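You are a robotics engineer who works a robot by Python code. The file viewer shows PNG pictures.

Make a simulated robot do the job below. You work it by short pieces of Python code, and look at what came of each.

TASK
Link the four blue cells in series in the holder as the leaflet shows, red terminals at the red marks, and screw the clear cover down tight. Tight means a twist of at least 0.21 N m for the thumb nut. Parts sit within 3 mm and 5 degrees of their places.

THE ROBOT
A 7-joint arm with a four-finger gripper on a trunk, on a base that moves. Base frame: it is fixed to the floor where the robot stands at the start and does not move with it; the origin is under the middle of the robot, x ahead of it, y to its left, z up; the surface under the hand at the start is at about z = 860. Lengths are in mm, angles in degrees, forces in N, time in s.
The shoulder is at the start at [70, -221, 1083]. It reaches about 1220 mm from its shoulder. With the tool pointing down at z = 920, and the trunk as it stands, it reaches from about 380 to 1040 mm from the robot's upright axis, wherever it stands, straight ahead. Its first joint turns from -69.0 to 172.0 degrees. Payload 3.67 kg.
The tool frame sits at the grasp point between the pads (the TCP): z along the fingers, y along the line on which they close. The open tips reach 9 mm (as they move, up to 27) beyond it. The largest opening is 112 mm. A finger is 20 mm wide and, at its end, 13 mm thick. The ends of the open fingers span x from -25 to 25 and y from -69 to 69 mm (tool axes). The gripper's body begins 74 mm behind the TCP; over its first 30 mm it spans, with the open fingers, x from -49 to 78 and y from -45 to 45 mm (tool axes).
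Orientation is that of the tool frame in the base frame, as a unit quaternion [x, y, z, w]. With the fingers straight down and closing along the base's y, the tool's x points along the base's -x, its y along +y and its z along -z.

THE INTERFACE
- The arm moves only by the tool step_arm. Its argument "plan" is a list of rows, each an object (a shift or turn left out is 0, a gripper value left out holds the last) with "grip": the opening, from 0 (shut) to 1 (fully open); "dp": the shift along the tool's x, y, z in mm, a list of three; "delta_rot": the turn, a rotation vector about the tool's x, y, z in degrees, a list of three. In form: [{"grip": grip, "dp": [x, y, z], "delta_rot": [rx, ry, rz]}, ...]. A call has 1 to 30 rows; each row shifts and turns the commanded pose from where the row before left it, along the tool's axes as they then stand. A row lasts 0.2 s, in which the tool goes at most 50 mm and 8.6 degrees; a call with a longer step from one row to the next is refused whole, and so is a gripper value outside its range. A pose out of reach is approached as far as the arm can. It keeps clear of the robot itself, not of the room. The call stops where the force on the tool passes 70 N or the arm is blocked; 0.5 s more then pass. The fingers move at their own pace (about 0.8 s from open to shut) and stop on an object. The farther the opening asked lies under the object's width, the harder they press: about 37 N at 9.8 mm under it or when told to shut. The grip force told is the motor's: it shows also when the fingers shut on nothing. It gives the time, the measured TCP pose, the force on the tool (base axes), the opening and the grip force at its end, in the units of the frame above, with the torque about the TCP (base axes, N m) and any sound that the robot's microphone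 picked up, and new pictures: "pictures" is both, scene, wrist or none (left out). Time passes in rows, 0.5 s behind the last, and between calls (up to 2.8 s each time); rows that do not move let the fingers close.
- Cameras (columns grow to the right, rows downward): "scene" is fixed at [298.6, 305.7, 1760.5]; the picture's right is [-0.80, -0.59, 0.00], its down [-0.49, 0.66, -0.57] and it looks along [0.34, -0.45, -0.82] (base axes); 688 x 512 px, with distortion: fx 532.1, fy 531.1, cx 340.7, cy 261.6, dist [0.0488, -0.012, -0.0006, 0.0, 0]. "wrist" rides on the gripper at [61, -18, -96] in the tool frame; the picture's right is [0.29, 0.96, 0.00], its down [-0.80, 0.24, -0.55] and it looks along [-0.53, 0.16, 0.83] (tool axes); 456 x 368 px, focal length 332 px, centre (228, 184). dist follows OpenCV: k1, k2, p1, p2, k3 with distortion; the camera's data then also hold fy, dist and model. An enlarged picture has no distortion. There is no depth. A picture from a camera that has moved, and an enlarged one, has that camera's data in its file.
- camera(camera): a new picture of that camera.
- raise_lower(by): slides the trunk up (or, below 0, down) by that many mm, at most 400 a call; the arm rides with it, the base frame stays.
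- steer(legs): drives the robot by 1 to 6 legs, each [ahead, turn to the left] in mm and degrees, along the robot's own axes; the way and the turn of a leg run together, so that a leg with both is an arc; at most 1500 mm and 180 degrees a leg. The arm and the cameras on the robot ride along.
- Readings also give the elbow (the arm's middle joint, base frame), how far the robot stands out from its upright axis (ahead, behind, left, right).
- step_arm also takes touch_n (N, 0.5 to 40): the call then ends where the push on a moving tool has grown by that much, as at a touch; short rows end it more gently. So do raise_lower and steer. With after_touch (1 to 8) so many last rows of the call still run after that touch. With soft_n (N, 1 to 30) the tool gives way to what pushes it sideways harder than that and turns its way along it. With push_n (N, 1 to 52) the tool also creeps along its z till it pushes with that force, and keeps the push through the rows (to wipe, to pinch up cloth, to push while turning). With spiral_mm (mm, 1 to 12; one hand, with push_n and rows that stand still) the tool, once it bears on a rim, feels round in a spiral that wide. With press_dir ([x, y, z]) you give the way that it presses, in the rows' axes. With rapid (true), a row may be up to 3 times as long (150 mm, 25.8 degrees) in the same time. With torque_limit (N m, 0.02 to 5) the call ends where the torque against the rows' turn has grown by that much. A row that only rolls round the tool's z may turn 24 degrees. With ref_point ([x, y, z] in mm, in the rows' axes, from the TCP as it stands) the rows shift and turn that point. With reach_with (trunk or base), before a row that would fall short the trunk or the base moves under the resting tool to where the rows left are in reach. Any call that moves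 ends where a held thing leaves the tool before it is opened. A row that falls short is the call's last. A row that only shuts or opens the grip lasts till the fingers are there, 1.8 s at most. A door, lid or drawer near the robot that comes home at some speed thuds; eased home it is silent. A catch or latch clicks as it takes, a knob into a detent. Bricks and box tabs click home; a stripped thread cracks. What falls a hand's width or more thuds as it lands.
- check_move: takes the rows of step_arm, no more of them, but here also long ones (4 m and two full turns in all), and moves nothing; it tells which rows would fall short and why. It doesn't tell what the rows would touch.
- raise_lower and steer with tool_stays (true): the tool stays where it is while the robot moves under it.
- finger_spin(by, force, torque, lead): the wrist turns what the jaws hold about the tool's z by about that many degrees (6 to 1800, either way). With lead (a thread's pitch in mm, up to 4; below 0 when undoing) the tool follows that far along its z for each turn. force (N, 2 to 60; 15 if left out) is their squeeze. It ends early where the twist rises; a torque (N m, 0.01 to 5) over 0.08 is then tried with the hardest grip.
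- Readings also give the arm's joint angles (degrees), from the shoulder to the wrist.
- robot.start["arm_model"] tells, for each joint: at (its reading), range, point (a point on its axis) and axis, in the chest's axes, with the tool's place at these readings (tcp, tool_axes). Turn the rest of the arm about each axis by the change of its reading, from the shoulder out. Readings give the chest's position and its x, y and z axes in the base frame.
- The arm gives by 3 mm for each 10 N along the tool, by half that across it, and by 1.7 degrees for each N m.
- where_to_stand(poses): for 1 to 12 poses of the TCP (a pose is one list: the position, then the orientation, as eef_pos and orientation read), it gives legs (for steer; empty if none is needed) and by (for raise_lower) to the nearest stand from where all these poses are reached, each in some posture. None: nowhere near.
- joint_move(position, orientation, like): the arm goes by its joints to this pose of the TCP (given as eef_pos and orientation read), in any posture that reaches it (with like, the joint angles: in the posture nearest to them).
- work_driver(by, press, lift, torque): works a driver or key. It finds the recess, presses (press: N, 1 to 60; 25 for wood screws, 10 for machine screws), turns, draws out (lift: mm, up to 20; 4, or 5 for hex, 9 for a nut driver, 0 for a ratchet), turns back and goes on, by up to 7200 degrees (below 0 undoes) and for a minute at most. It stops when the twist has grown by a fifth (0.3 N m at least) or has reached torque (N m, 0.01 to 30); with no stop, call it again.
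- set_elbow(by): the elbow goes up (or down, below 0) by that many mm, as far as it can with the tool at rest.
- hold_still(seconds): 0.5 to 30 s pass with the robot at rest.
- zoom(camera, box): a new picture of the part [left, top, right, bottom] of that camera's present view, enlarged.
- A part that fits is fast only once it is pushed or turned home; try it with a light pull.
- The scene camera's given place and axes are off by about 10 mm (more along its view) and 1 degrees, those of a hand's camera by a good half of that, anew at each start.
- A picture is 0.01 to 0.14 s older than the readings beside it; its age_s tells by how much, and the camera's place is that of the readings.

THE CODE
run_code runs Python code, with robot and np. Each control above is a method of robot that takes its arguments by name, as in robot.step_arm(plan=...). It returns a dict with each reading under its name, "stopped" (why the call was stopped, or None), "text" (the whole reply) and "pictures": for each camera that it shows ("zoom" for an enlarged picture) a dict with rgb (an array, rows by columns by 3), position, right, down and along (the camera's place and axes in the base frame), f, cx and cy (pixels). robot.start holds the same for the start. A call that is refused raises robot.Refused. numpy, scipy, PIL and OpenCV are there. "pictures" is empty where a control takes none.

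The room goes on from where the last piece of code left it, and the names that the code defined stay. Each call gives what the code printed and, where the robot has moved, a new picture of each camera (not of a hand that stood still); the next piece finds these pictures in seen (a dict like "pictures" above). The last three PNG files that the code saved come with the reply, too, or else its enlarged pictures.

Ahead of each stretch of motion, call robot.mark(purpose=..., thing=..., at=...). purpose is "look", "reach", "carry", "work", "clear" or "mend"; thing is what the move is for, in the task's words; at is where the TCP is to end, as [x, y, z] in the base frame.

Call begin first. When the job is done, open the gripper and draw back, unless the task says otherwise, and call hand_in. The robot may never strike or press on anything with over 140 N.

Request:
begin()

```text
The code runs in /workdir/runs/start0.
clock: 0.0
eef_pos: [695.0, -232.0, 1207.8]
orientation: [0.0, 1.0, 0.0, 0.0]
contact_force: [0.5, 0.1, 0.9]
moment: [-0.03, 0.0, 0.01]
gripper_width: 111.9
gripper_force: 0.1
joint angles: [165.2, 3.0, 1.7, 97.4, -3.6, -67.9, 2.2]
elbow: [236.7, -245.3, 1575.6]
trunk travel left (down, up): [-531.0, 309.0]
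robot x, y, heading: [-0.3, -1.0, -0.3]
stands out: [746.0, 280.0, 300.0, 311.0]
chest position: [0.6, -0.2, 1083.0]
chest axes: [[1.0, 0.0, -0.0001], [0.0, 1.0, 0.0003], [0.0001, -0.0003, 1.0]]
at 0 s; pictures: scene, wrist
```

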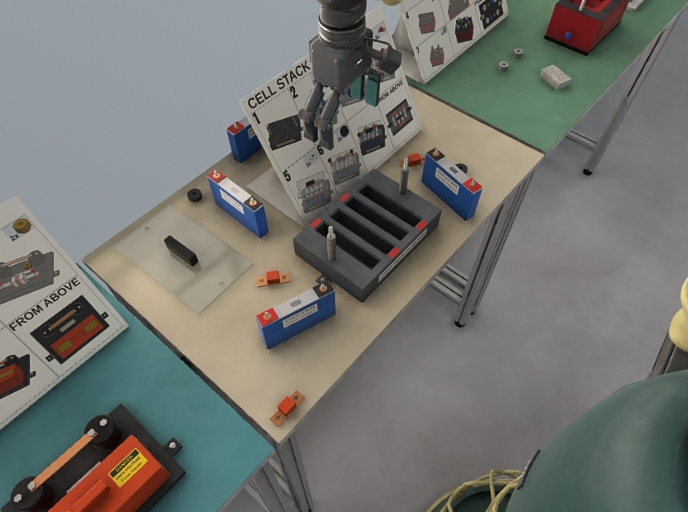

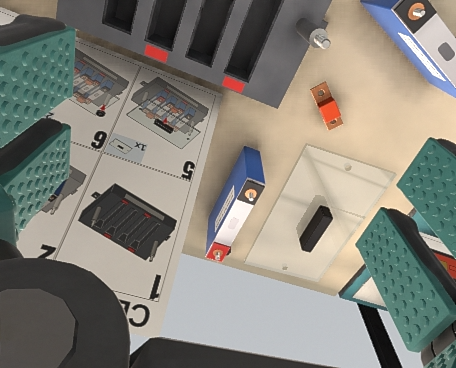

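```python
from PIL import Image
import json
print({k:v for k,v in robot.start.items() if k not in('pictures','text')})
for k,p in robot.start['pictures'].items():
    print(k,{a:b for a,b in p.items() if a!='rgb'})
def zoom(cam,box,name):
    r=robot.zoom(camera=cam,box=box)
    p=r['pictures']['zoom']
    Image.fromarray(p['rgb']).save(name)
    return p
z1=zoom('scene',[230,0,450,230],'z1.png')
z2=zoom('scene',[280,130,500,310],'z2.png')
z3=zoom('wrist',[0,30,230,330],'z3.png')
print({a:b for a,b in z1.items() if a!='rgb'}, z1['rgb'].shape)
```

```text
{'stopped': None, 'clock': 0.0, 'eef_pos': [695.0, -232.0, 1207.8], 'orientation': [0.0, 1.0, 0.0, 0.0], 'contact_force': [0.5, 0.1, 0.9], 'moment': [-0.03, 0.0, 0.01], 'gripper_width': 111.9, 'gripper_force': 0.1, 'joint angles': [165.2, 3.0, 1.7, 97.4, -3.6, -67.9, 2.2], 'elbow': [236.7, -245.3, 1575.6], 'trunk travel left (down, up)': [-531.0, 309.0], 'robot x, y, heading': [-0.3, -1.0, -0.3], 'stands out': [746.0, 280.0, 300.0, 311.0], 'chest position': [0.6, -0.2, 1083.0], 'chest axes': [[1.0, 0.0, -0.0001], [0.0, 1.0, 0.0003], [0.0001, -0.0003, 1.0]], 'arm_model': {'at': [165.22, 2.99, 1.65, 97.43, -3.57, -67.89, 2.18], 'range': [[-66.0, 170.0], [-23.0, 147.0], [-147.0, 147.0], [2.0, 144.0], [-164.0, 164.0], [-115.0, 115.0], [-172.0, 172.0]], 'point': [[69.8, -135.8, 0.1], [69.8, -221.2, 0.2], [109.6, -229.2, 150.8], [237.6, -247.1, 493.0], [393.6, -243.4, 469.0], [695.8, -231.9, 346.2], [695.9, -231.9, 291.2]], 'axis': [[0.0, -1.0, 0.0003], [0.9669, -0.0001, -0.255], [0.2547, -0.0518, 0.9656], [-0.0146, 0.9982, 0.0574], [0.9259, 0.0351, -0.3762], [0.0381, -0.9993, 0.0004], [0.0002, -0.0003, -1.0]], 'slides': [False, False, False, False, False, False, False], 'tcp': [695.9, -232.0, 124.7], 'tool_axes': [[-1.0, 0.0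, -0.0002], [0.0, 1.0, -0.0003], [0.0002, -0.0003, -1.0]]}}
scene {'position': array([ 298.6,  305.7, 1760.5]), 'right': array([-0.8043, -0.5942,  0.    ]), 'down': array([-0.4901,  0.6634, -0.5654]), 'along': array([ 0.336 , -0.4548, -0.8248]), 'f': 532.1, 'cx': 340.7, 'cy': 261.6, 'fy': 531.1, 'dist': array([ 0.0488, -0.012 , -0.0006,  0.    ,  0.    ]), 'model': 'radial', 'age_s': 0.11}
wrist {'position': array([ 636.4, -250.9, 1304.2]), 'right': array([-0.2878,  0.9577, -0.0012]), 'down': array([0.7977, 0.2404, 0.5529]), 'along': array([ 0.5299,  0.1582, -0.8332]), 'f': 332.1, 'cx': 228.0, 'cy': 184.0, 'age_s': 0.036}
{'position': array([ 298.6,  305.7, 1760.5]), 'right': array([-0.8043, -0.5942,  0.    ]), 'down': array([-0.4901,  0.6634, -0.5654]), 'along': array([ 0.336 , -0.4548, -0.8248]), 'f': 1192.1, 'cx': 345.4, 'cy': 580.2, 'age_s': 0.11} (510, 688, 3)
at 0 s; pictures: z1.png, z2.png, z3.png
```

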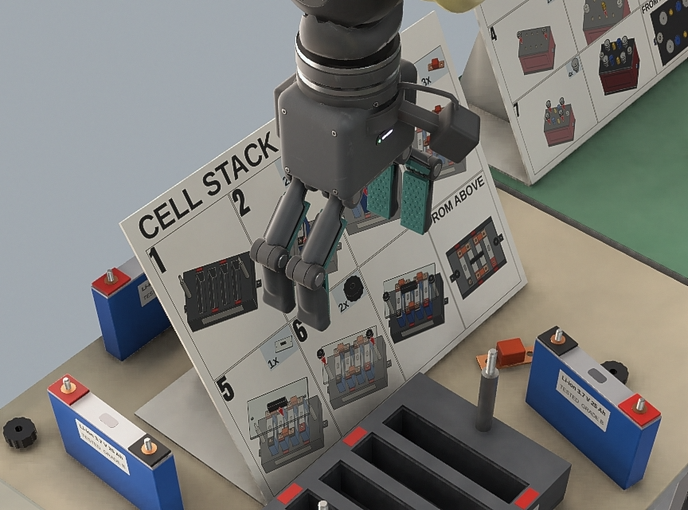

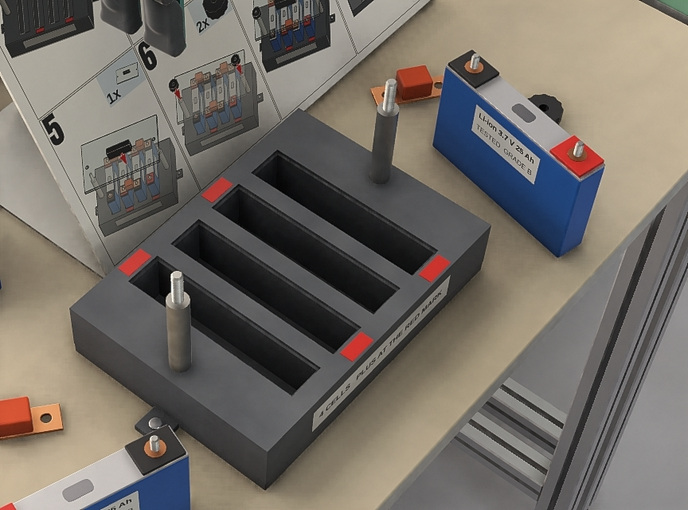

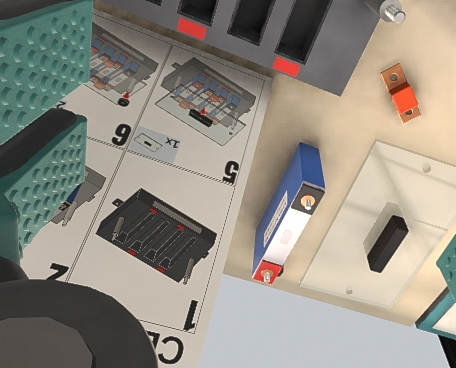

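```python
z1=zoom('scene',[350,85,450,160],'z1.png')
z2=zoom('scene',[285,130,385,215],'z2.png')
z3=zoom('scene',[330,10,440,110],'z3.png')
```

```text
at 0 s; pictures: z1.png, z2.png, z3.png
```

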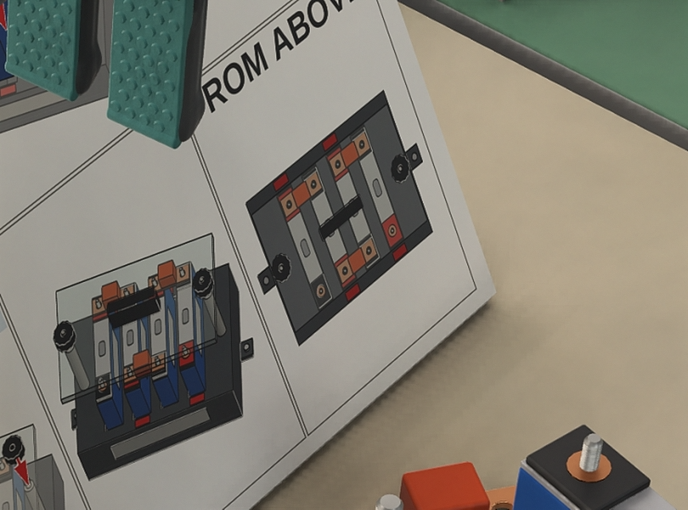

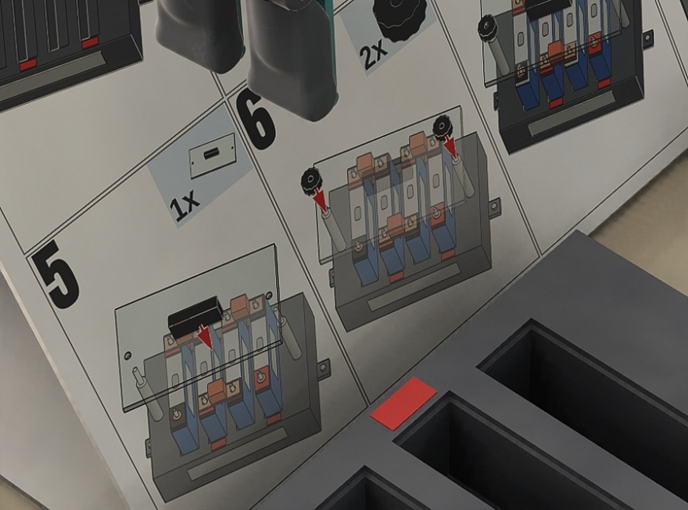

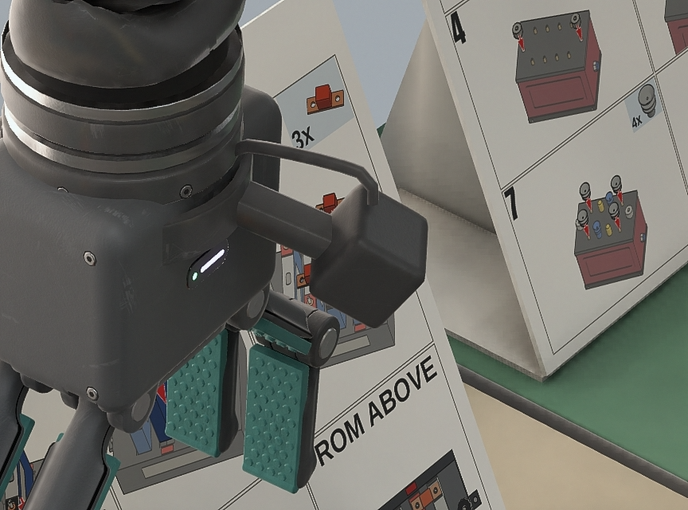

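```python
Z={}
Z['A']=zoom('scene',[180,160,290,245],'z1.png')
Z['B']=zoom('scene',[245,265,355,355],'z2.png')
Z['C']=zoom('scene',[390,135,500,225],'z3.png')
```

```text
at 0 s; pictures: z1.png, z2.png, z3.png
```

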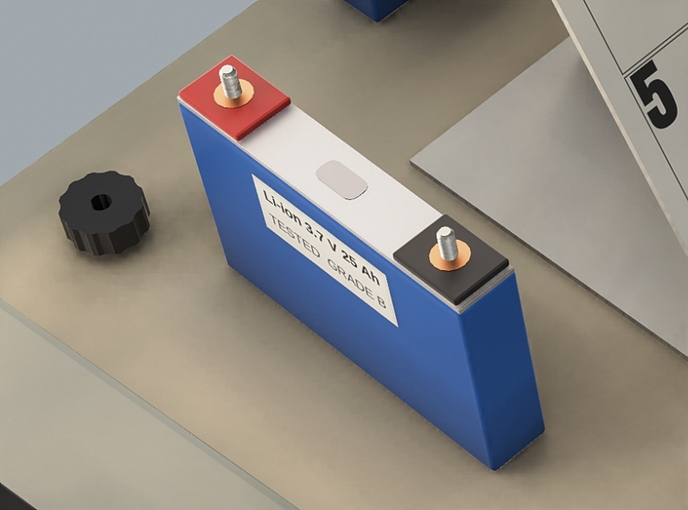

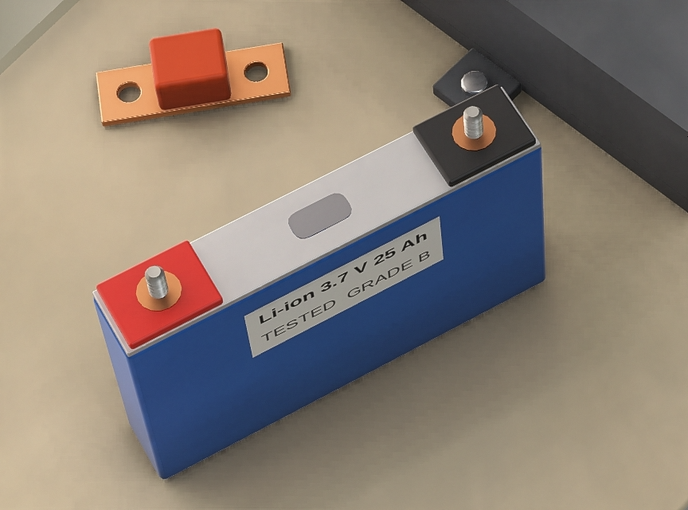

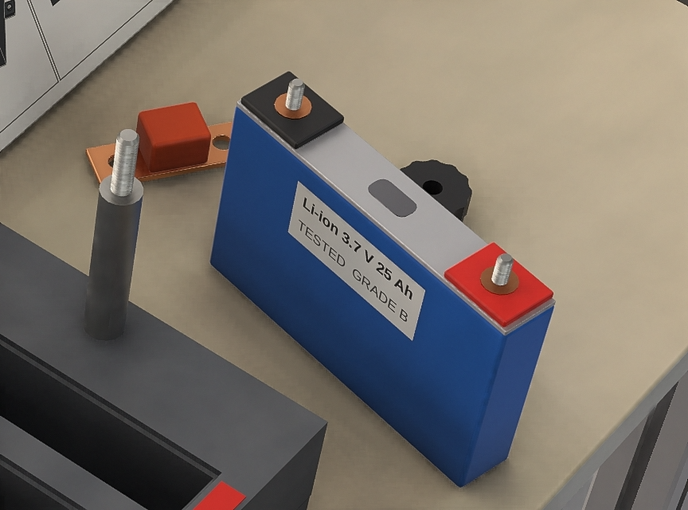

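```python
Z['D']=zoom('scene',[200,90,310,175],'z1.png')
Z['cover']=zoom('scene',[105,195,265,320],'z2.png')
Z['L']=zoom('scene',[235,365,345,450],'z3.png')
```

```text
at 0 s; pictures: z1.png, z2.png, z3.png
```

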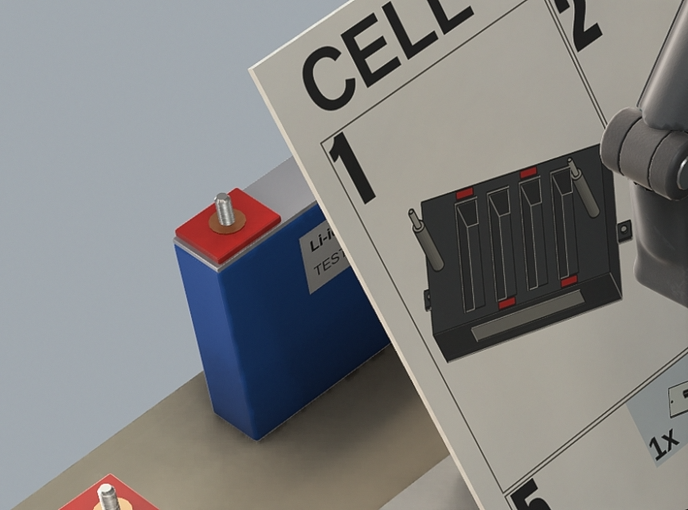

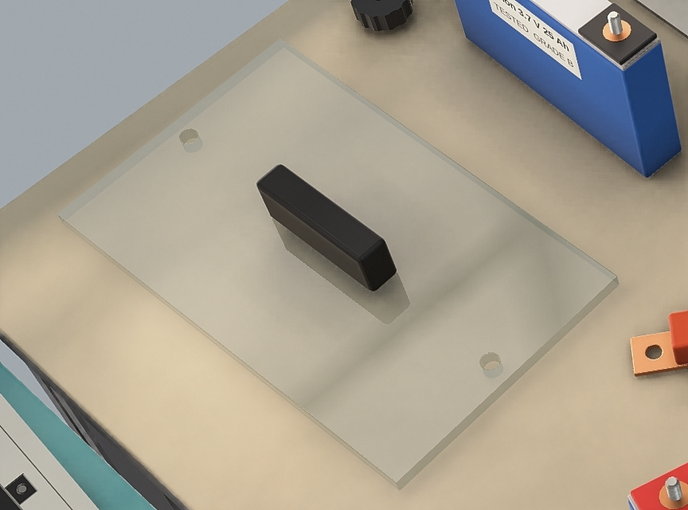

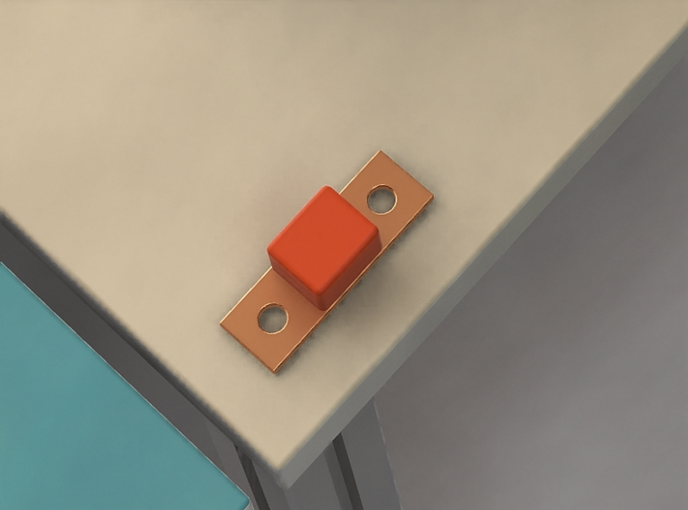

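```python
Z['w0A']=zoom('wrist',[165,140,320,270],'z1.png')
Z['w0h']=zoom('wrist',[205,0,375,135],'z2.png')
Z['w0h2']=zoom('wrist',[90,0,260,135],'z3.png')
def ray(p,u,v):
    d=p['along']+p['right']*(u-p['cx'])/p['f']+p['down']*(v-p['cy'])/p.get('fy',p['f'])
    return np.array(p['position'],float),d/np.linalg.norm(d)
def onz(p,u,v,z):
    o,d=ray(p,u,v); return o+d*(z-o[2])/d[2]
def proj(p,X):
    X=np.array(X,float)-p['position']
    a=X@p['along']
    return np.stack([p['cx']+p['f']*(X@p['right'])/a,p['cy']+p.get('fy',p['f'])*(X@p['down'])/a],-1)
def tri(*obs):
    A=np.zeros((3,3));b=np.zeros(3);rs=[]
    for p,u,v in obs:
        o,d=ray(p,u,v);M=np.eye(3)-np.outer(d,d);A+=M;b+=M@o;rs.append((o,M))
    X=np.linalg.solve(A,b)
    return X,[round(float(np.linalg.norm(M@(X-o))),1) for o,M in rs]
np.set_printoptions(precision=1,suppress=True)
print({k:(v['f'],v['cx'],v['cy'],v['rgb'].shape) for k,v in Z.items()})
print('A bottom',[onz(Z['A'],*q,860) for q in [(228,265),(495,471),(545,432)]])
print('B bottom',[onz(Z['B'],*q,860) for q in [(163,479),(546,282)]])
print('C bottom',[onz(Z['C'],*q,860) for q in [(211,263),(461,487),(508,457)]])
print('D bottom',[onz(Z['D'],*q,860) for q in [(214,414),(257,441),(389,345)]])
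print('cover',[onz(Z['cover'],*q,864) for q in [(59,217),(283,39),(618,277),(398,483),(189,137),(491,361)]])
print('L',[onz(Z['L'],*q,863) for q in [(381,199),(272,318)]])
print('L2',[onz(Z['B'],*q,863) for q in [(128,91),(256,71)]])
print('L3',[onz(Z['C'],*q,863) for q in [(222,142)]])
print('nuts',onz(Z['A'],100,202,875),onz(Z['C'],432,187,875))
```

```text
{'A': (3189.6, 975.2, 608.5, (510, 688, 3)), 'B': (3011.0, 573.6, -19.5, (510, 688, 3)), 'C': (3016.4, -244.8, 716.2, (510, 688, 3)), 'D': (3205.0, 857.4, 1029.4, (510, 688, 3)), 'cover': (2170.1, 974.3, 271.3, (510, 688, 3)), 'L': (3208.1, 648.5, -622.6, (510, 688, 3)), 'w0A': (940.2, 187.0, 124.6, (368, 456, 3)), 'w0h': (890.9, 61.7, 493.6, (368, 456, 3)), 'w0h2': (890.9, 370.2, 493.6, (368, 456, 3))}
A bottom [array([ 979. , -150.6,  860. ]), array([ 836.6, -137.5,  860. ]), array([ 833.8, -161.1,  860. ])]
B bottom [array([656. ,  46.9, 860. ]), array([599.3, -85.5, 860. ])]
C bottom [array([ 649.3, -478.5,  860. ]), array([ 511.7, -436.3,  860. ]), array([ 504.4, -460.1,  860. ])]
D bottom [array([1042.4, -276.3,  860. ]), array([1018.8, -275.4,  860. ]), array([1012.5, -346.1,  860. ])]
cover [array([1058.9,   61.5,  864. ]), array([1054.8,  -89. ,  864. ]), array([805., -80., 864.]), array([809.8,  69. , 864. ]), array([1044.8,  -13.1,  864. ]), array([821.7,  -6.2, 864. ])]
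L [array([555.5,  87.8, 863. ]), array([558.4, 133. , 863. ])]
L2 [array([762.5, -57.9, 863. ]), array([731.6, -91.1, 863. ])]
L3 [array([ 680.1, -536.6,  863. ])]
nuts [1027. -137.  875.] [ 593.3 -554.1  875. ]
at 0 s; pictures: z1.png, z2.png, z3.png
```

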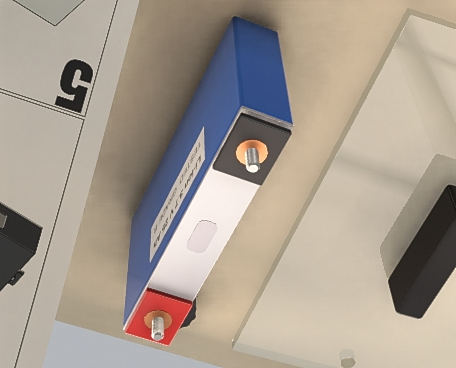

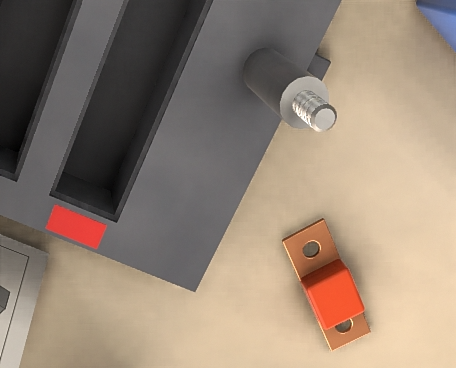

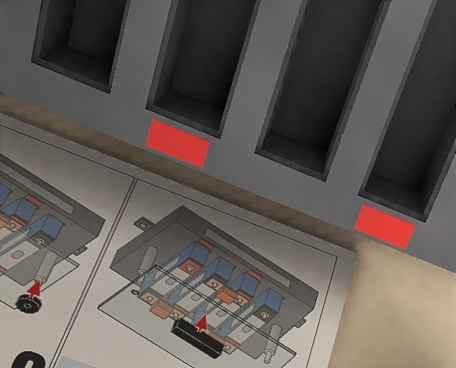

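```python
Z['H1']=zoom('scene',[285,205,400,305],'z1.png')
Z['H2']=zoom('scene',[335,155,450,245],'z2.png')
Z['w0c']=zoom('wrist',[235,135,415,290],'z3.png')
```

```text
at 0 s; pictures: z1.png, z2.png, z3.png
```

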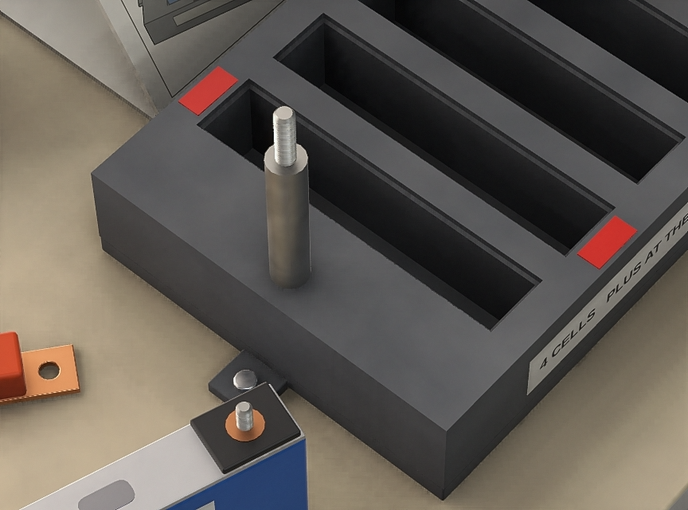

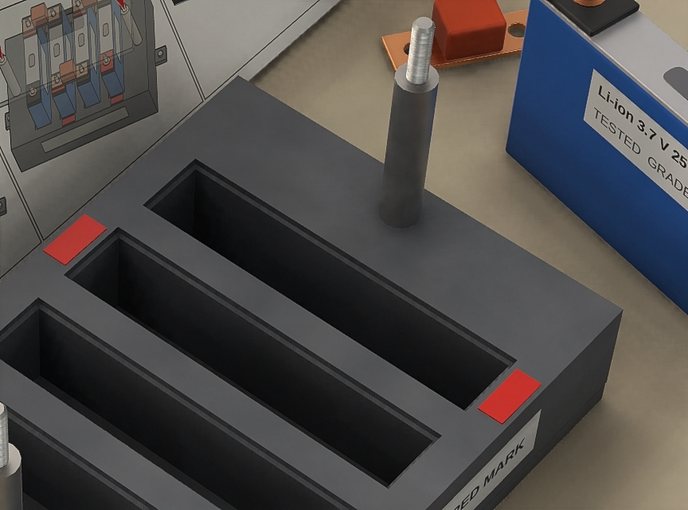

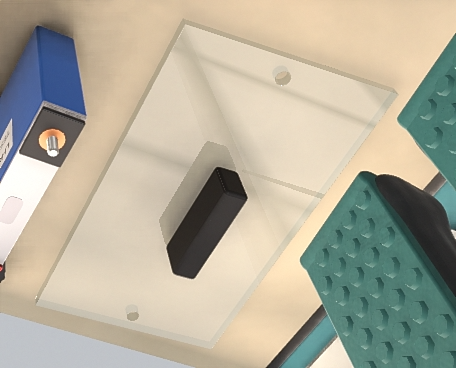

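```python
pairs={
'Ablk':(('A',446,232),('w0A',252,167)),
'Ared':(('A',228,70),('w0A',157,337)),
'post1':(('H1',284,113),('w0h',323,118)),
'hc':(('H1',92,174),('w0h',195,292)),
's1a':(('H1',197,125),('w0h',118,222)),
's1b':(('H1',248,79),('w0h',50,193)),
's2a':(('H1',273,57),('w0h2',326,181)),
's2b':(('H1',324,13),('w0h2',255,152)),
's3a':(('H2',64,274),('w0h2',221,138)),
's3b':(('H2',119,227),('w0h2',146,108)),
's4a':(('H2',143,206),('w0h2',110,94)),
's4b':(('H2',196,159),('w0h2',31,61)),
'L2a':(('B',128,91),('w0h',344,325)),
'L2b':(('B',256,71),('w0h',311,249)),
'Ab1':(('A',495,471),('w0A',277,32)),
'Ab2':(('A',545,432),('w0A',235,16)),
'ch1':(('cover',189,137),('w0c',132,314)),
'ch2':(('cover',491,361),('w0c',282,77)),
}
for k,v in pairs.items():
    print(k,*tri(*[(Z[a],b,c) for a,b,c in v]))
```

```text
Ablk [ 859.7 -152.8  963.6] [5.6, 5.6]
Ared [ 969.4 -164.2  966. ] [7.4, 7.4]
post1 [ 665.2 -158.  1008.7] [1.5, 1.5]
hc [ 758.5 -150.5  909.4] [4.0, 4.0]
s1a [ 739.6 -194.5  908.4] [2.9, 2.9]
s1b [ 737.6 -226.4  906.3] [2.0, 2.0]
s2a [ 736.6 -241.5  906.3] [2.2, 2.2]
s2b [ 734.5 -273.7  904.4] [1.9, 1.9]
s3a [ 733.6 -288.7  904. ] [1.5, 1.5]
s3b [ 731.7 -321.6  901.4] [1.3, 1.3]
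s4a [ 731.4 -337.3  899.3] [1.1, 1.1]
s4b [ 729.  -370.3  897.9] [0.4, 0.4]
L2a [767.  -57.2 863.7] [4.4, 4.4]
L2b [736.  -90.9 862.3] [3.8, 3.8]
Ab1 [ 843.5 -138.7  858.5] [5.2, 5.2]
Ab2 [ 841.3 -162.9  857.5] [5.3, 5.3]
ch1 [1051.   -14.1  869.4] [8.3, 8.3]
ch2 [825.5  -4.7 868.8] [5.8, 5.8]
at 0 s; pictures: none, as the robot has not moved
```

```python
Z['leaf']=zoom('scene',[230,0,450,230],'z1.png')
Z['w0l']=zoom('wrist',[60,200,260,368],'z2.png')
w0=robot.start['pictures']['wrist']
o,d1=ray(w0,220,91);_,d2=ray(w0,165,325)
n=np.cross(d1,d2)
os_,ds=ray(Z['D'],249,68)
t=((o-os_)@n)/(ds@n);TL=os_+t*ds;print('top-left',TL)
print('bottom-left',onz(w0,220,91,862))
print('bottom-right',onz(Z['leaf'],528,286,862))
for z in (1080,1100,1120,1140):
    print(z,'TL',onz(Z['D'],249,68,z),'TR',onz(Z['leaf'],433,12,z))
print('foot',onz(Z['A'],411,162,862),onz(Z['A'],688,358,862))
print('table corners',onz(Z['L'],283,472,860))
```

```text
top-left [ 923.8 -226.3 1116.2]
bottom-left [ 776.7 -220.6  862. ]
bottom-right [ 736.2 -624.6  862. ]
1080 TL [ 958.8 -256.2 1080. ] TR [ 924.2 -692.6 1080. ]
1100 TL [ 939.4 -239.7 1100. ] TR [ 905.8 -663.3 1100. ]
1120 TL [ 920.  -223.2 1120. ] TR [ 887.4 -633.9 1120. ]
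1140 TL [ 900.6 -206.7 1140. ] TR [ 869.  -604.6 1140. ]
foot [ 957.6 -227.6  862. ] [ 813.1 -216.3  862. ]
table corners [529.  163.5 860. ]
at 0 s; pictures: z1.png, z2.png
```

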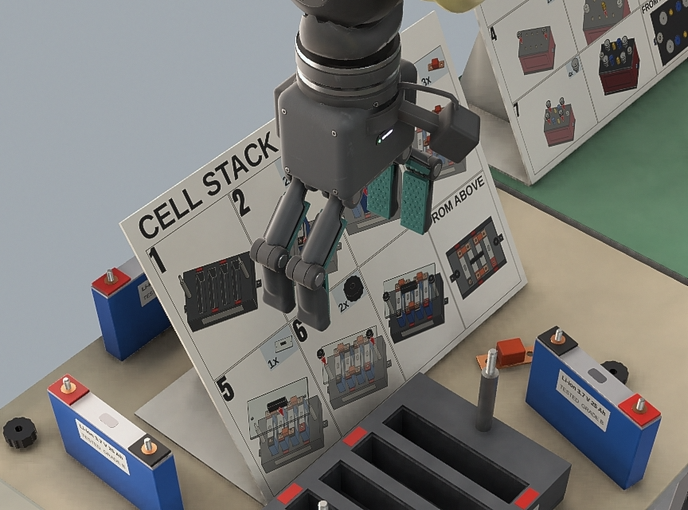

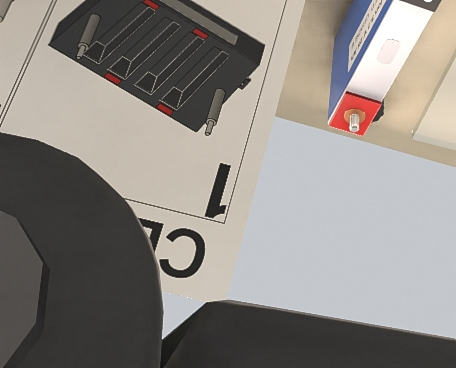

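```python
import cv2
from scipy.spatial.transform import Rotation as Rot
def Ryaw(psi):
    c,s=np.cos(np.radians(psi)),np.sin(np.radians(psi))
    return np.array([[-c,-s,0],[-s,c,0],[0,0,-1.]])
def yaw_of(R): return float(np.degrees(np.arctan2(-R[1,0],-R[0,0])))
S={'r':robot.start}
def pose(r=None):
    r=r or S['r']
    return np.array(r['eef_pos'],float),Rot.from_quat(r['orientation']).as_matrix()
def draw(p,polys,name,scale=1,col=(255,255,0),pts=()):
    im=np.ascontiguousarray(p['rgb']).copy()
    if scale!=1: im=cv2.resize(im,None,fx=scale,fy=scale,interpolation=cv2.INTER_CUBIC)
    for P in polys:
        q=(proj(p,np.array(P))+0.5)*scale-0.5
        cv2.polylines(im,[np.round(q*16).astype(np.int32)],True,col,1,cv2.LINE_AA,4)
    for X in pts:
        q=(proj(p,np.array(X))+0.5)*scale-0.5
        cv2.circle(im,tuple(int(a) for a in np.round(q*16)),32,(0,255,0),-1,cv2.LINE_AA,4)
    Image.fromarray(im).save(name)
Z['g0']=zoom('scene',[270,0,430,155],'z1.png')
P,R=pose()
def T(x): return (R@np.array(x,float).T).T+P
def rect(x0,x1,y0,y1,z): return [[x0,y0,z],[x1,y0,z],[x1,y1,z],[x0,y1,z]]
draw(Z['g0'],[T(rect(-25,25,56,69,9)),T(rect(-25,25,-56,-69,9)),T(rect(-49,49,-45,45,-74)),T(rect(-49,49,-45,45,-140))],'z1.png',2,pts=[T([61,-18,-96])])
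Image.fromarray(cv2.resize(w0['rgb'],None,fx=2.5,fy=2.5,interpolation=cv2.INTER_CUBIC)).save('z2.png')
for ps in ([1024,-347,945,*Rot.from_matrix(Ryaw(-95)).as_quat()],[1027,-137,890,*Rot.from_matrix(Ryaw(0)).as_quat()],[557,110,890,*Rot.from_matrix(Ryaw(86)).as_quat()]):
    print(robot.where_to_stand(poses=[[float(a) for a in ps]]))
```

```text
{'stopped': None, 'text': 'legs: [[0.0, -26.6], [167.7, 0.0], [0.0, 26.6]]\nby: 0.0', 'legs': [[0.0, -26.6], [167.7, 0.0], [0.0, 26.6]], 'by': 0.0, 'pictures': {}}
{'stopped': None, 'text': 'legs: [[0.0, 26.6], [167.7, 0.0], [0.0, -26.6]]\nby: 0.0', 'legs': [[0.0, 26.6], [167.7, 0.0], [0.0, -26.6]], 'by': 0.0, 'pictures': {}}
{'stopped': None, 'text': 'legs: []\nby: 0.0', 'legs': [], 'by': 0.0, 'pictures': {}}
at 0 s; pictures: scene, wrist, z1.png, z2.png
```

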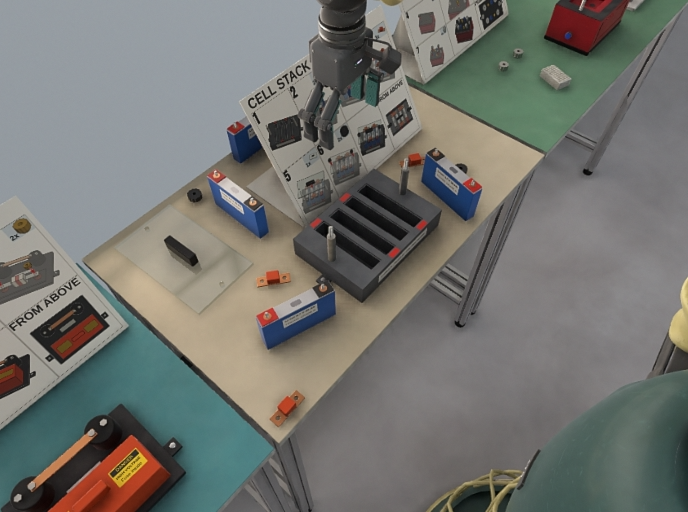

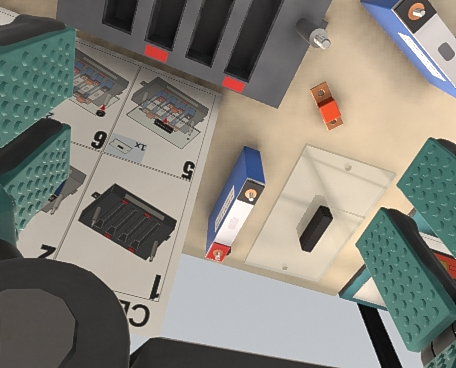

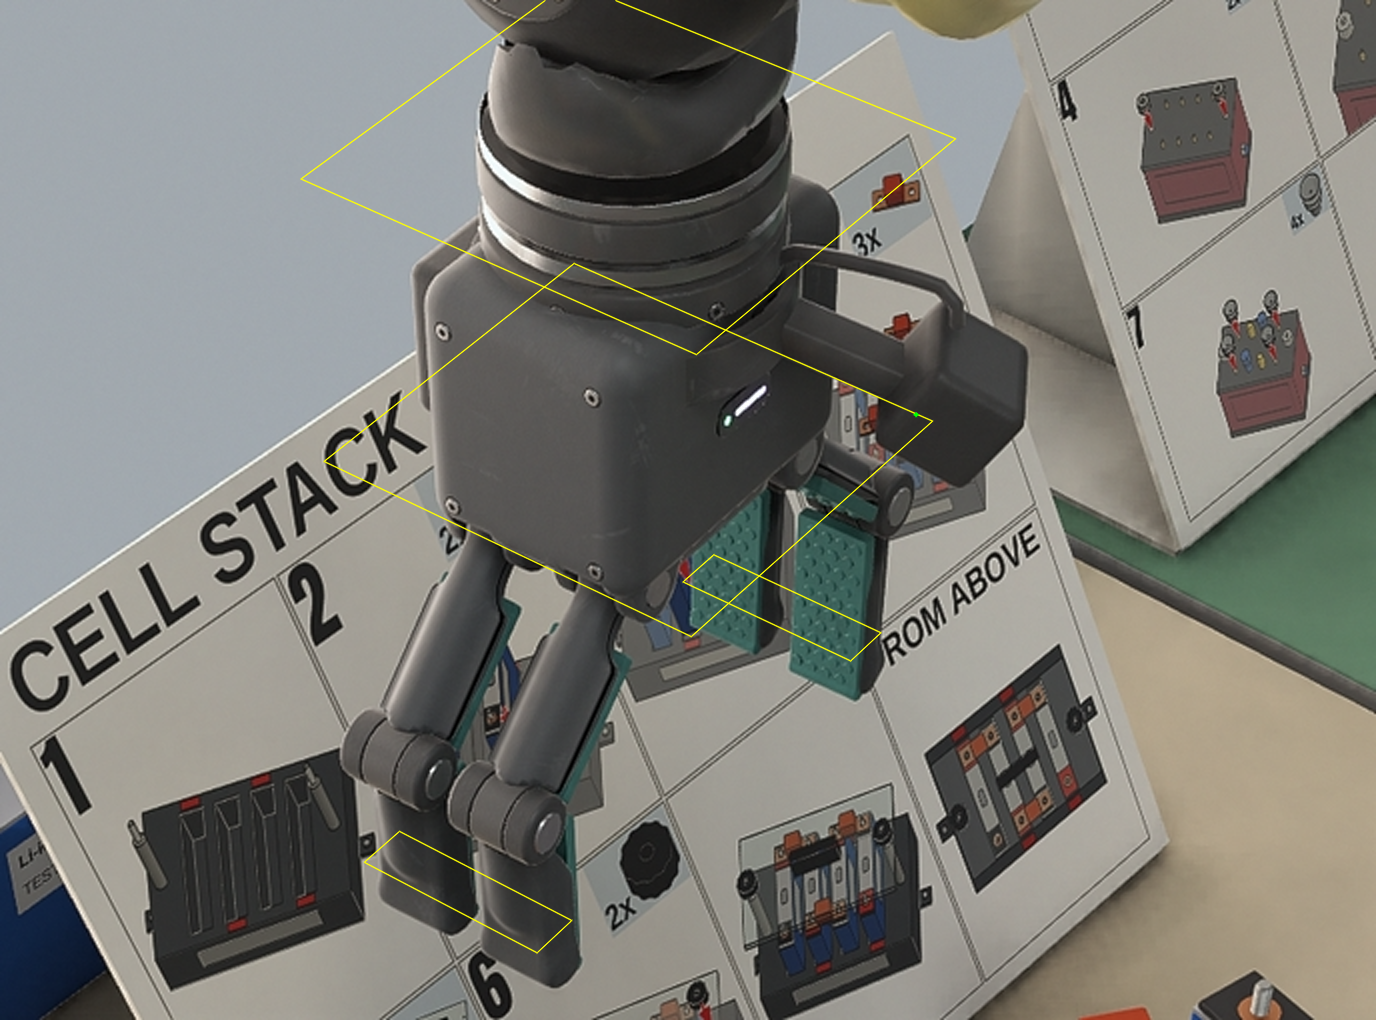

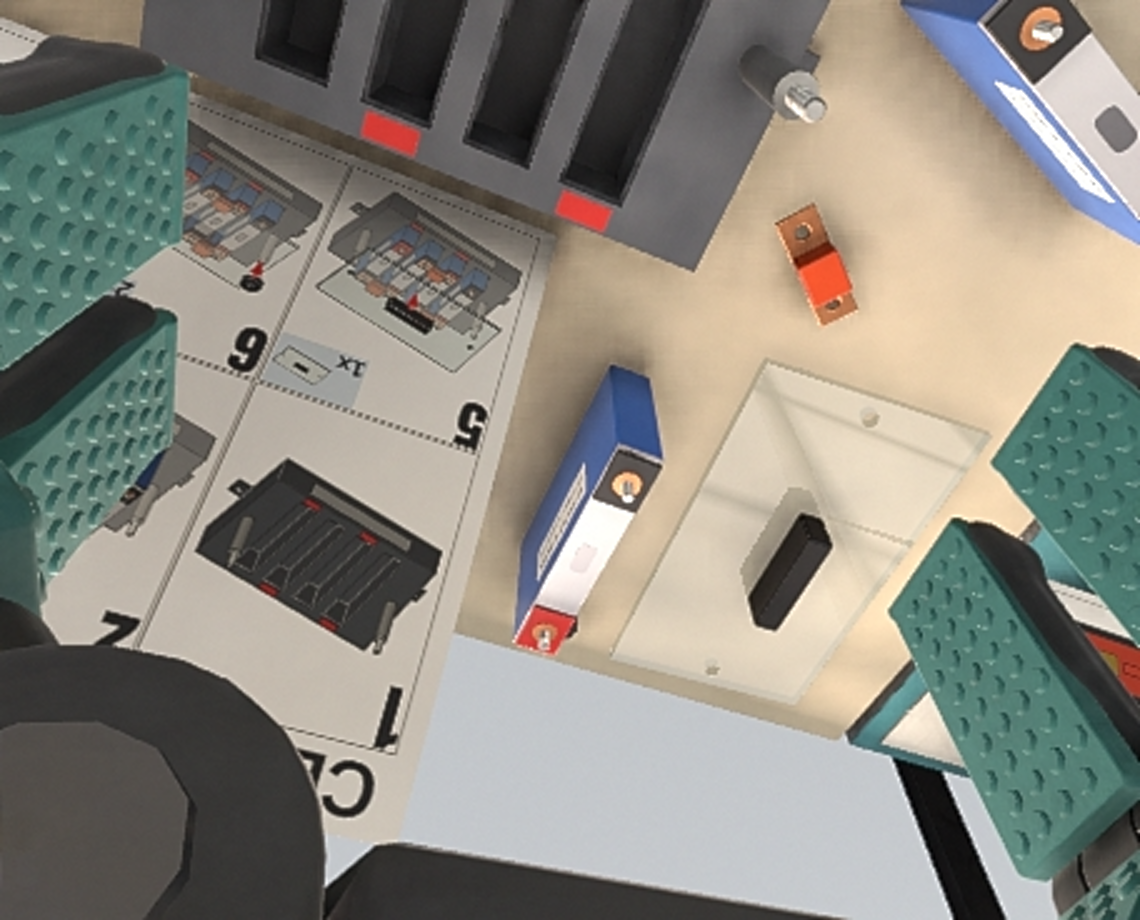

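```python
def row_to(P0,R0,P1,R1,grip=None):
    r={'dp':[float(a) for a in R0.T@(np.array(P1,float)-P0)],'delta_rot':[float(a) for a in Rot.from_matrix(R0.T@R1).as_rotvec(degrees=True)]}
    if grip is not None: r['grip']=float(grip)
    return r
def chk(wps):
    P,R=pose();rows=[]
    for w in wps:
        R1=Ryaw(w[3]);rows.append(row_to(P,R,w[:3],R1));P,R=np.array(w[:3],float),R1
    print(wps[-1],robot.check_move(plan=rows)['text'])
chk([(910,-157,1200,-5),(910,-157,945,-5)])
chk([(1028,-347,1250,-95),(1028,-347,945,-95)])
chk([(1028,-347,1250,85),(1028,-347,945,85)])
chk([(900,-137,1200,0),(1031,-137,1000,0),(1031,-137,888,0)])
chk([(928,-347,1270,-95),(928,-347,945,-95)])
chk([(457,110,1100,-94),(457,110,890,-94)])
chk([(457,110,1100,86),(457,110,890,86)])
chk([(477,-469,1100,-17),(477,-469,945,-17)])
chk([(493,-554,1100,0),(493,-554,888,0)])
chk([(500,-275,1100,-94),(500,-275,990,-94)])
z=zoom('scene',[260,150,688,512],'z1.png')
```

```text
(910, -157, 945, -5) every row is in reach
(1028, -347, 945, -95) would fall short: row 1, 2 (row 1: the arm is stretched; short by 42.0 mm and 11.0 degrees; another posture of the arm reaches the last pose; with reach_with the robot looks for a place from which the rows are in reach)
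(1028, -347, 945, 85) would fall short: row 1, 2 (row 1: the arm is stretched; short by 42.0 mm and 9.0 degrees; another posture of the arm reaches the last pose; with reach_with the robot looks for a place from which the rows are in reach)
(1031, -137, 888, 0) every row is in reach
(928, -347, 945, -95) every row is in reach
(457, 110, 890, -94) every row is in reach
(457, 110, 890, 86) every row is in reach
(477, -469, 945, -17) every row is in reach
(493, -554, 888, 0) every row is in reach
(500, -275, 990, -94) every row is in reach
at 0 s; pictures: scene, wrist, z1.png
```

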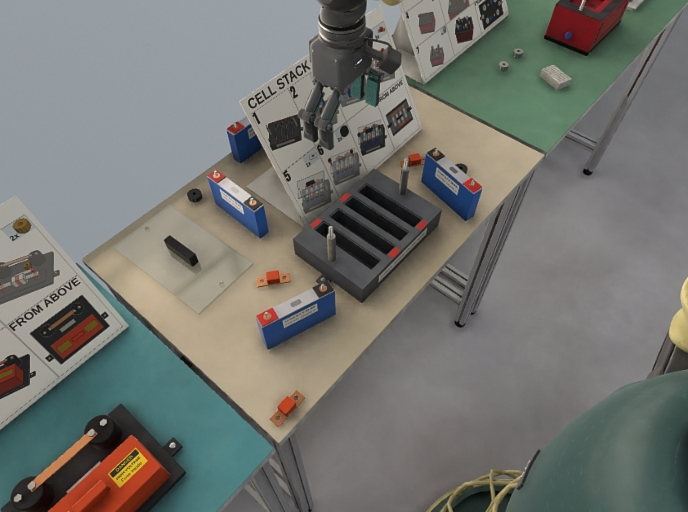

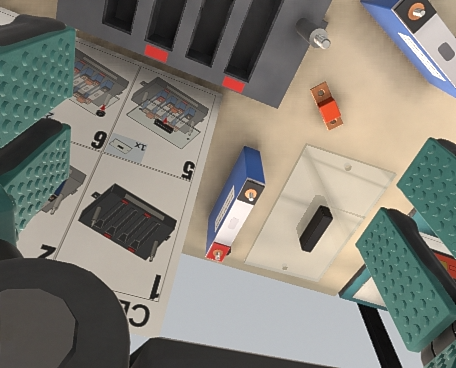

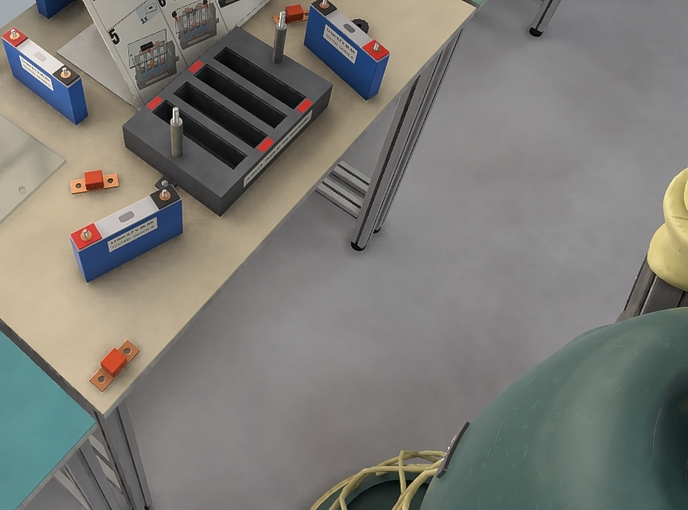

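```python
W={}   # wrist pictures with the tool pose
def keep(name,p,r=None):
    P,R=pose(r);W[name]=dict(p);W[name]['P']=P;W[name]['R']=R;return W[name]
keep('w0',w0,robot.start)
for k in ('w0A','w0h','w0h2','w0c','w0l'): keep(k,Z[k],robot.start)
def wz(name,box,fn='z1.png'):
    return keep(name,zoom('wrist',box,fn))
wz('w0fL',[0,0,150,150],'t.png');wz('w0fR',[320,120,456,290],'t.png')
def brief(r):
    P,R=pose(r)
    tilt=Rot.from_matrix(R@Ryaw(yaw_of(R)).T).as_rotvec(degrees=True)
    print('t',r.get('clock'),'pos',P,'yaw %.2f'%yaw_of(R),'tilt',np.round(tilt[:2],2).tolist(),'F',r.get('contact_force'),'M',r.get('moment'),'w',r.get('gripper_width'),'gf',r.get('gripper_force'),'stop',r.get('stopped'))
    for k in r:
        if 'sound' in k or 'mean' in k or 'heard' in k: print('  ',k,r[k])
robot.mark(purpose='reach',thing='blue cell',at=[910,-157,950])
r=robot.steer(legs=[[100,0]]);S['r']=r
print(r['text'])
print({k:v['position'] for k,v in r['pictures'].items()})
```

```text
clock: 1.6
eef_pos: [795.5, -233.9, 1208.8]
orientation: [0.001, 1.0, 0.0, 0.0]
contact_force: [-0.7, -0.8, 0.4]
moment: [0.01, -0.02, 0.0]
gripper_width: 111.9
gripper_force: 0.3
joint angles: [165.2, 3.0, 1.7, 97.4, -3.6, -67.9, 2.2]
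elbow: [338.6, -248.9, 1577.8]
trunk travel left (down, up): [-531.0, 309.0]
robot x, y, heading: [99.9, 1.1, 0.1]
stands out: [745.0, 280.0, 300.0, 311.0]
chest position: [100.5, -0.0, 1083.6]
chest axes: [[1.0, -0.002, 0.0005], [0.002, 1.0, 0.0002], [-0.0005, -0.0002, 1.0]]
{'scene': array([ 298.6,  305.7, 1760.5])}
at 2 s; pictures: scene, wrist, t.png
```

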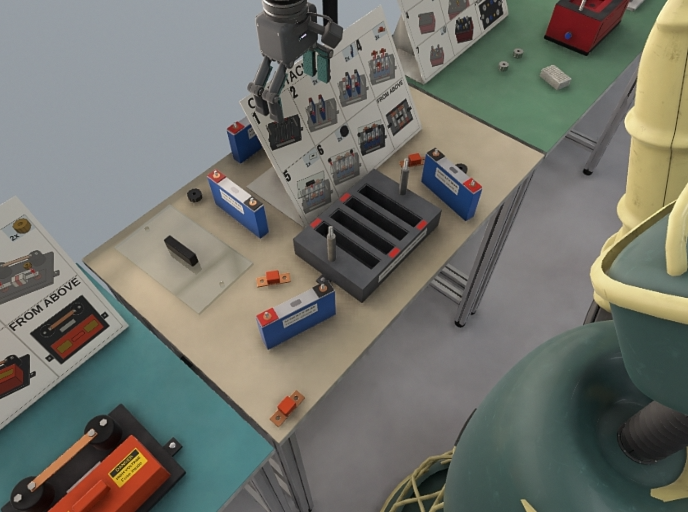

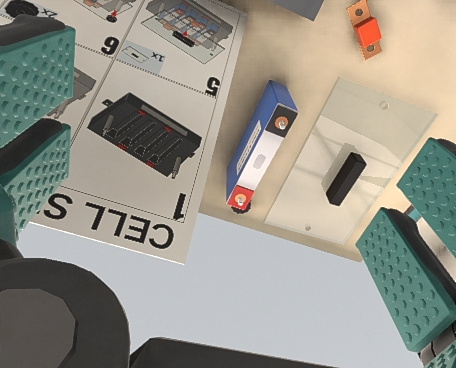

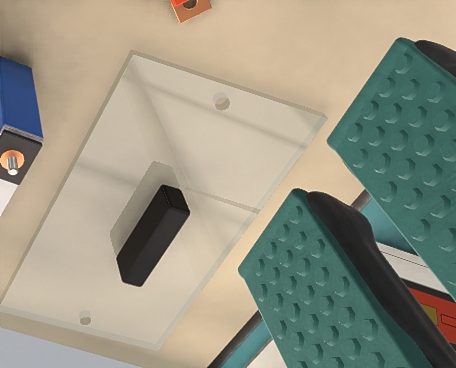

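```python
keep('w1',seen['wrist'])
wz('w1c',[255,65,445,250],'t.png')
wz('w1l',[280,0,420,110],'t.png')
zoom('scene',[290,55,385,135],'z1.png')
zoom('scene',[335,20,425,100],'z2.png')
wz('w1A',[180,72,350,220],'z3.png')
```

```text
at 2 s; pictures: z1.png, z2.png, z3.png
```

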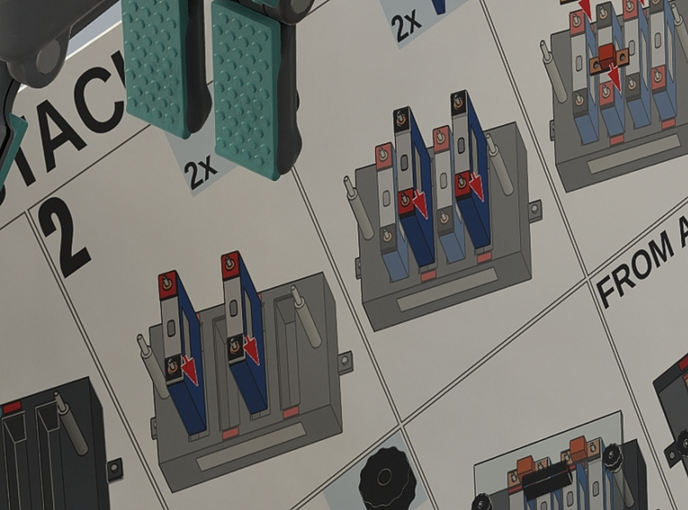

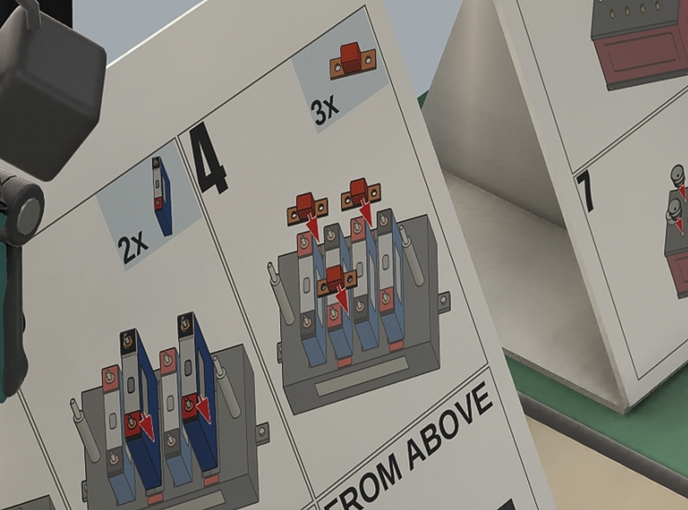

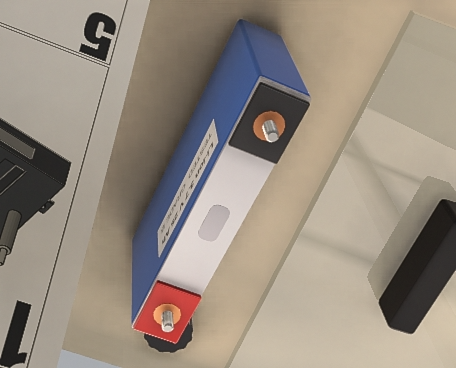

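```python
def curve(pts,rad):
    pts=[np.array(p,float) for p in pts];out=[pts[0]]
    rads=rad if hasattr(rad,'__len__') else [rad]*len(pts)
    for i in range(1,len(pts)-1):
        a,b,c=pts[i-1:i+2];la=np.linalg.norm((b-a)[:3]);lc=np.linalg.norm((c-b)[:3])
        r_=rads[i-1]
        fa=min(r_/max(la,1e-6),0.5 if i>1 else 0.9);fc=min(r_/max(lc,1e-6),0.5 if i<len(pts)-2 else 0.9)
        p0=b+(a-b)*fa;p2=b+(c-b)*fc
        out+=list(np.linspace(out[-1],p0,40)[1:])
        out+=[(1-t)**2*p0+2*t*(1-t)*b+t*t*p2 for t in np.linspace(0,1,40)[1:]]
    out+=list(np.linspace(out[-1],pts[-1],40)[1:])
    return np.array(out)
def sample(pts,rad=50,v=42,a0=14,a1=12):
    C=curve(pts,rad);d=np.diff(C,axis=0)
    s=np.r_[0,np.cumsum(np.maximum(np.linalg.norm(d[:,:3],axis=1),np.abs(d[:,3])*v/8.2)+1e-9)]
    for n in range(1,200):
        st=np.array([min(v,a0*(i+0.7),a1*(n-i-0.4)) for i in range(n)])
        if st.sum()>=s[-1]: break
    q=np.cumsum(st)*s[-1]/st.sum()
    return np.stack([np.interp(q,s,C[:,k]) for k in range(C.shape[1])],1)
def rows_for(wps,mm=None,g_span=(0,1),start=None,**kw):
    P,R=start or pose();y0=yaw_of(R)
    Q=sample([[*P,y0]]+[list(w) for w in wps],**kw);rows=[]
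    g0=S.get('g',112.)
    for i,q in enumerate(Q):
        R1=Ryaw(q[3]);g=None
        if mm is not None:
            f=np.clip(((i+1)/len(Q)-g_span[0])/(g_span[1]-g_span[0]),0,1)
            if f>0: g=(g0+(mm-g0)*f)/112
        rows.append(row_to(P,R,q[:3],R1,g));P,R=q[:3],R1
    return rows,(P,R)
LOG=[]
def run(rows,**kw):
    r=robot.step_arm(plan=rows,**kw);S['r']=r;LOG.append(r)
    for x in rows:
        if 'grip' in x: S['g']=x['grip']*112
    print(len(rows),'rows:',end=' ');brief(r);return r
def go(wps,mm=None,g_span=(0,1),opts={},**kw):
    rows,_=rows_for(wps,mm,g_span,**kw)
    assert len(rows)<=30,len(rows)
    c=robot.check_move(plan=rows)['text']
    assert 'every row' in c,c
    return run(rows,**opts)
for k,v in {'Ablk':(('w1A',271,135),('w0A',252,167)),'Ared':(('w1A',167,327),('w0A',157,337)),'Ab2':(('w1A',240,19),('w0A',235,16))}.items():
    print(k,*tri(*[(W[a],b,c) for a,b,c in v]))
print('leaf TL',tri((W['w1'],185,264),(Z['D'],249,68)))
r=go([(895,-150,1185,-5.5),(910,-155,1025,-5.5)],mm=56,g_span=(0,0.5),rad=60)
print(r['text'])
```

```text
Ablk [ 856.7 -155.5  978.1] [0.5, 0.5]
Ared [ 964.7 -167.4  981.1] [0.5, 0.5]
Ab2 [ 840.2 -164.   872.2] [0.5, 0.5]
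leaf TL (array([ 928.1, -227.2, 1119.8]), [5.7, 5.7])
10 rows: t 4.1 pos [ 911.8 -154.4 1023.4] yaw -5.50 tilt [-0.01, -0.11] F [-0.1, 0.1, 0.2] M [-0.03, 0.01, 0.01] w 56.3 gf 0.1 stop None
clock: 4.1
eef_pos: [911.8, -154.4, 1023.4]
orientation: [0.048, 0.999, 0.0, 0.001]
contact_force: [-0.1, 0.1, 0.2]
moment: [-0.03, 0.01, 0.01]
gripper_width: 56.3
gripper_force: 0.1
joint angles: [145.2, -3.5, 3.8, 89.5, 0.9, -55.4, 10.0]
elbow: [496.1, -189.4, 1487.6]
joints allow a turn about the tool's z of: [50.0, -220.0]
trunk travel left (down, up): [-531.0, 309.0]
robot x, y, heading: [99.6, 1.1, 0.1]
stands out: [867.0, 280.0, 300.0, 300.0]
chest position: [100.7, -0.1, 1083.6]
chest axes: [[1.0, -0.002, 0.0], [0.002, 1.0, 0.0002], [0.0, -0.0002, 1.0]]
at 4 s; pictures: scene, wrist
```

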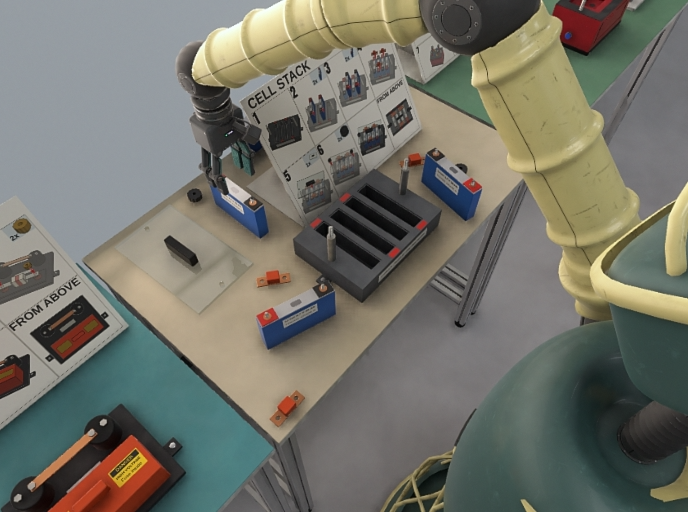

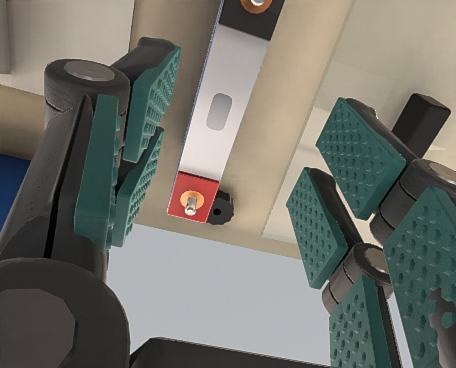

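```python
keep('w2',seen['wrist'])
def up(p,fn,s=2):
    Image.fromarray(cv2.resize(p['rgb'],None,fx=s,fy=s,interpolation=cv2.INTER_CUBIC)).save(fn)
wz('w2a',[140,140,280,250],'z1.png')
wz('w2b',[160,0,330,135],'z2.png')
Z['g2']=zoom('scene',[170,110,300,215],'z3.png')
```

```text
at 4 s; pictures: z1.png, z2.png, z3.png
```

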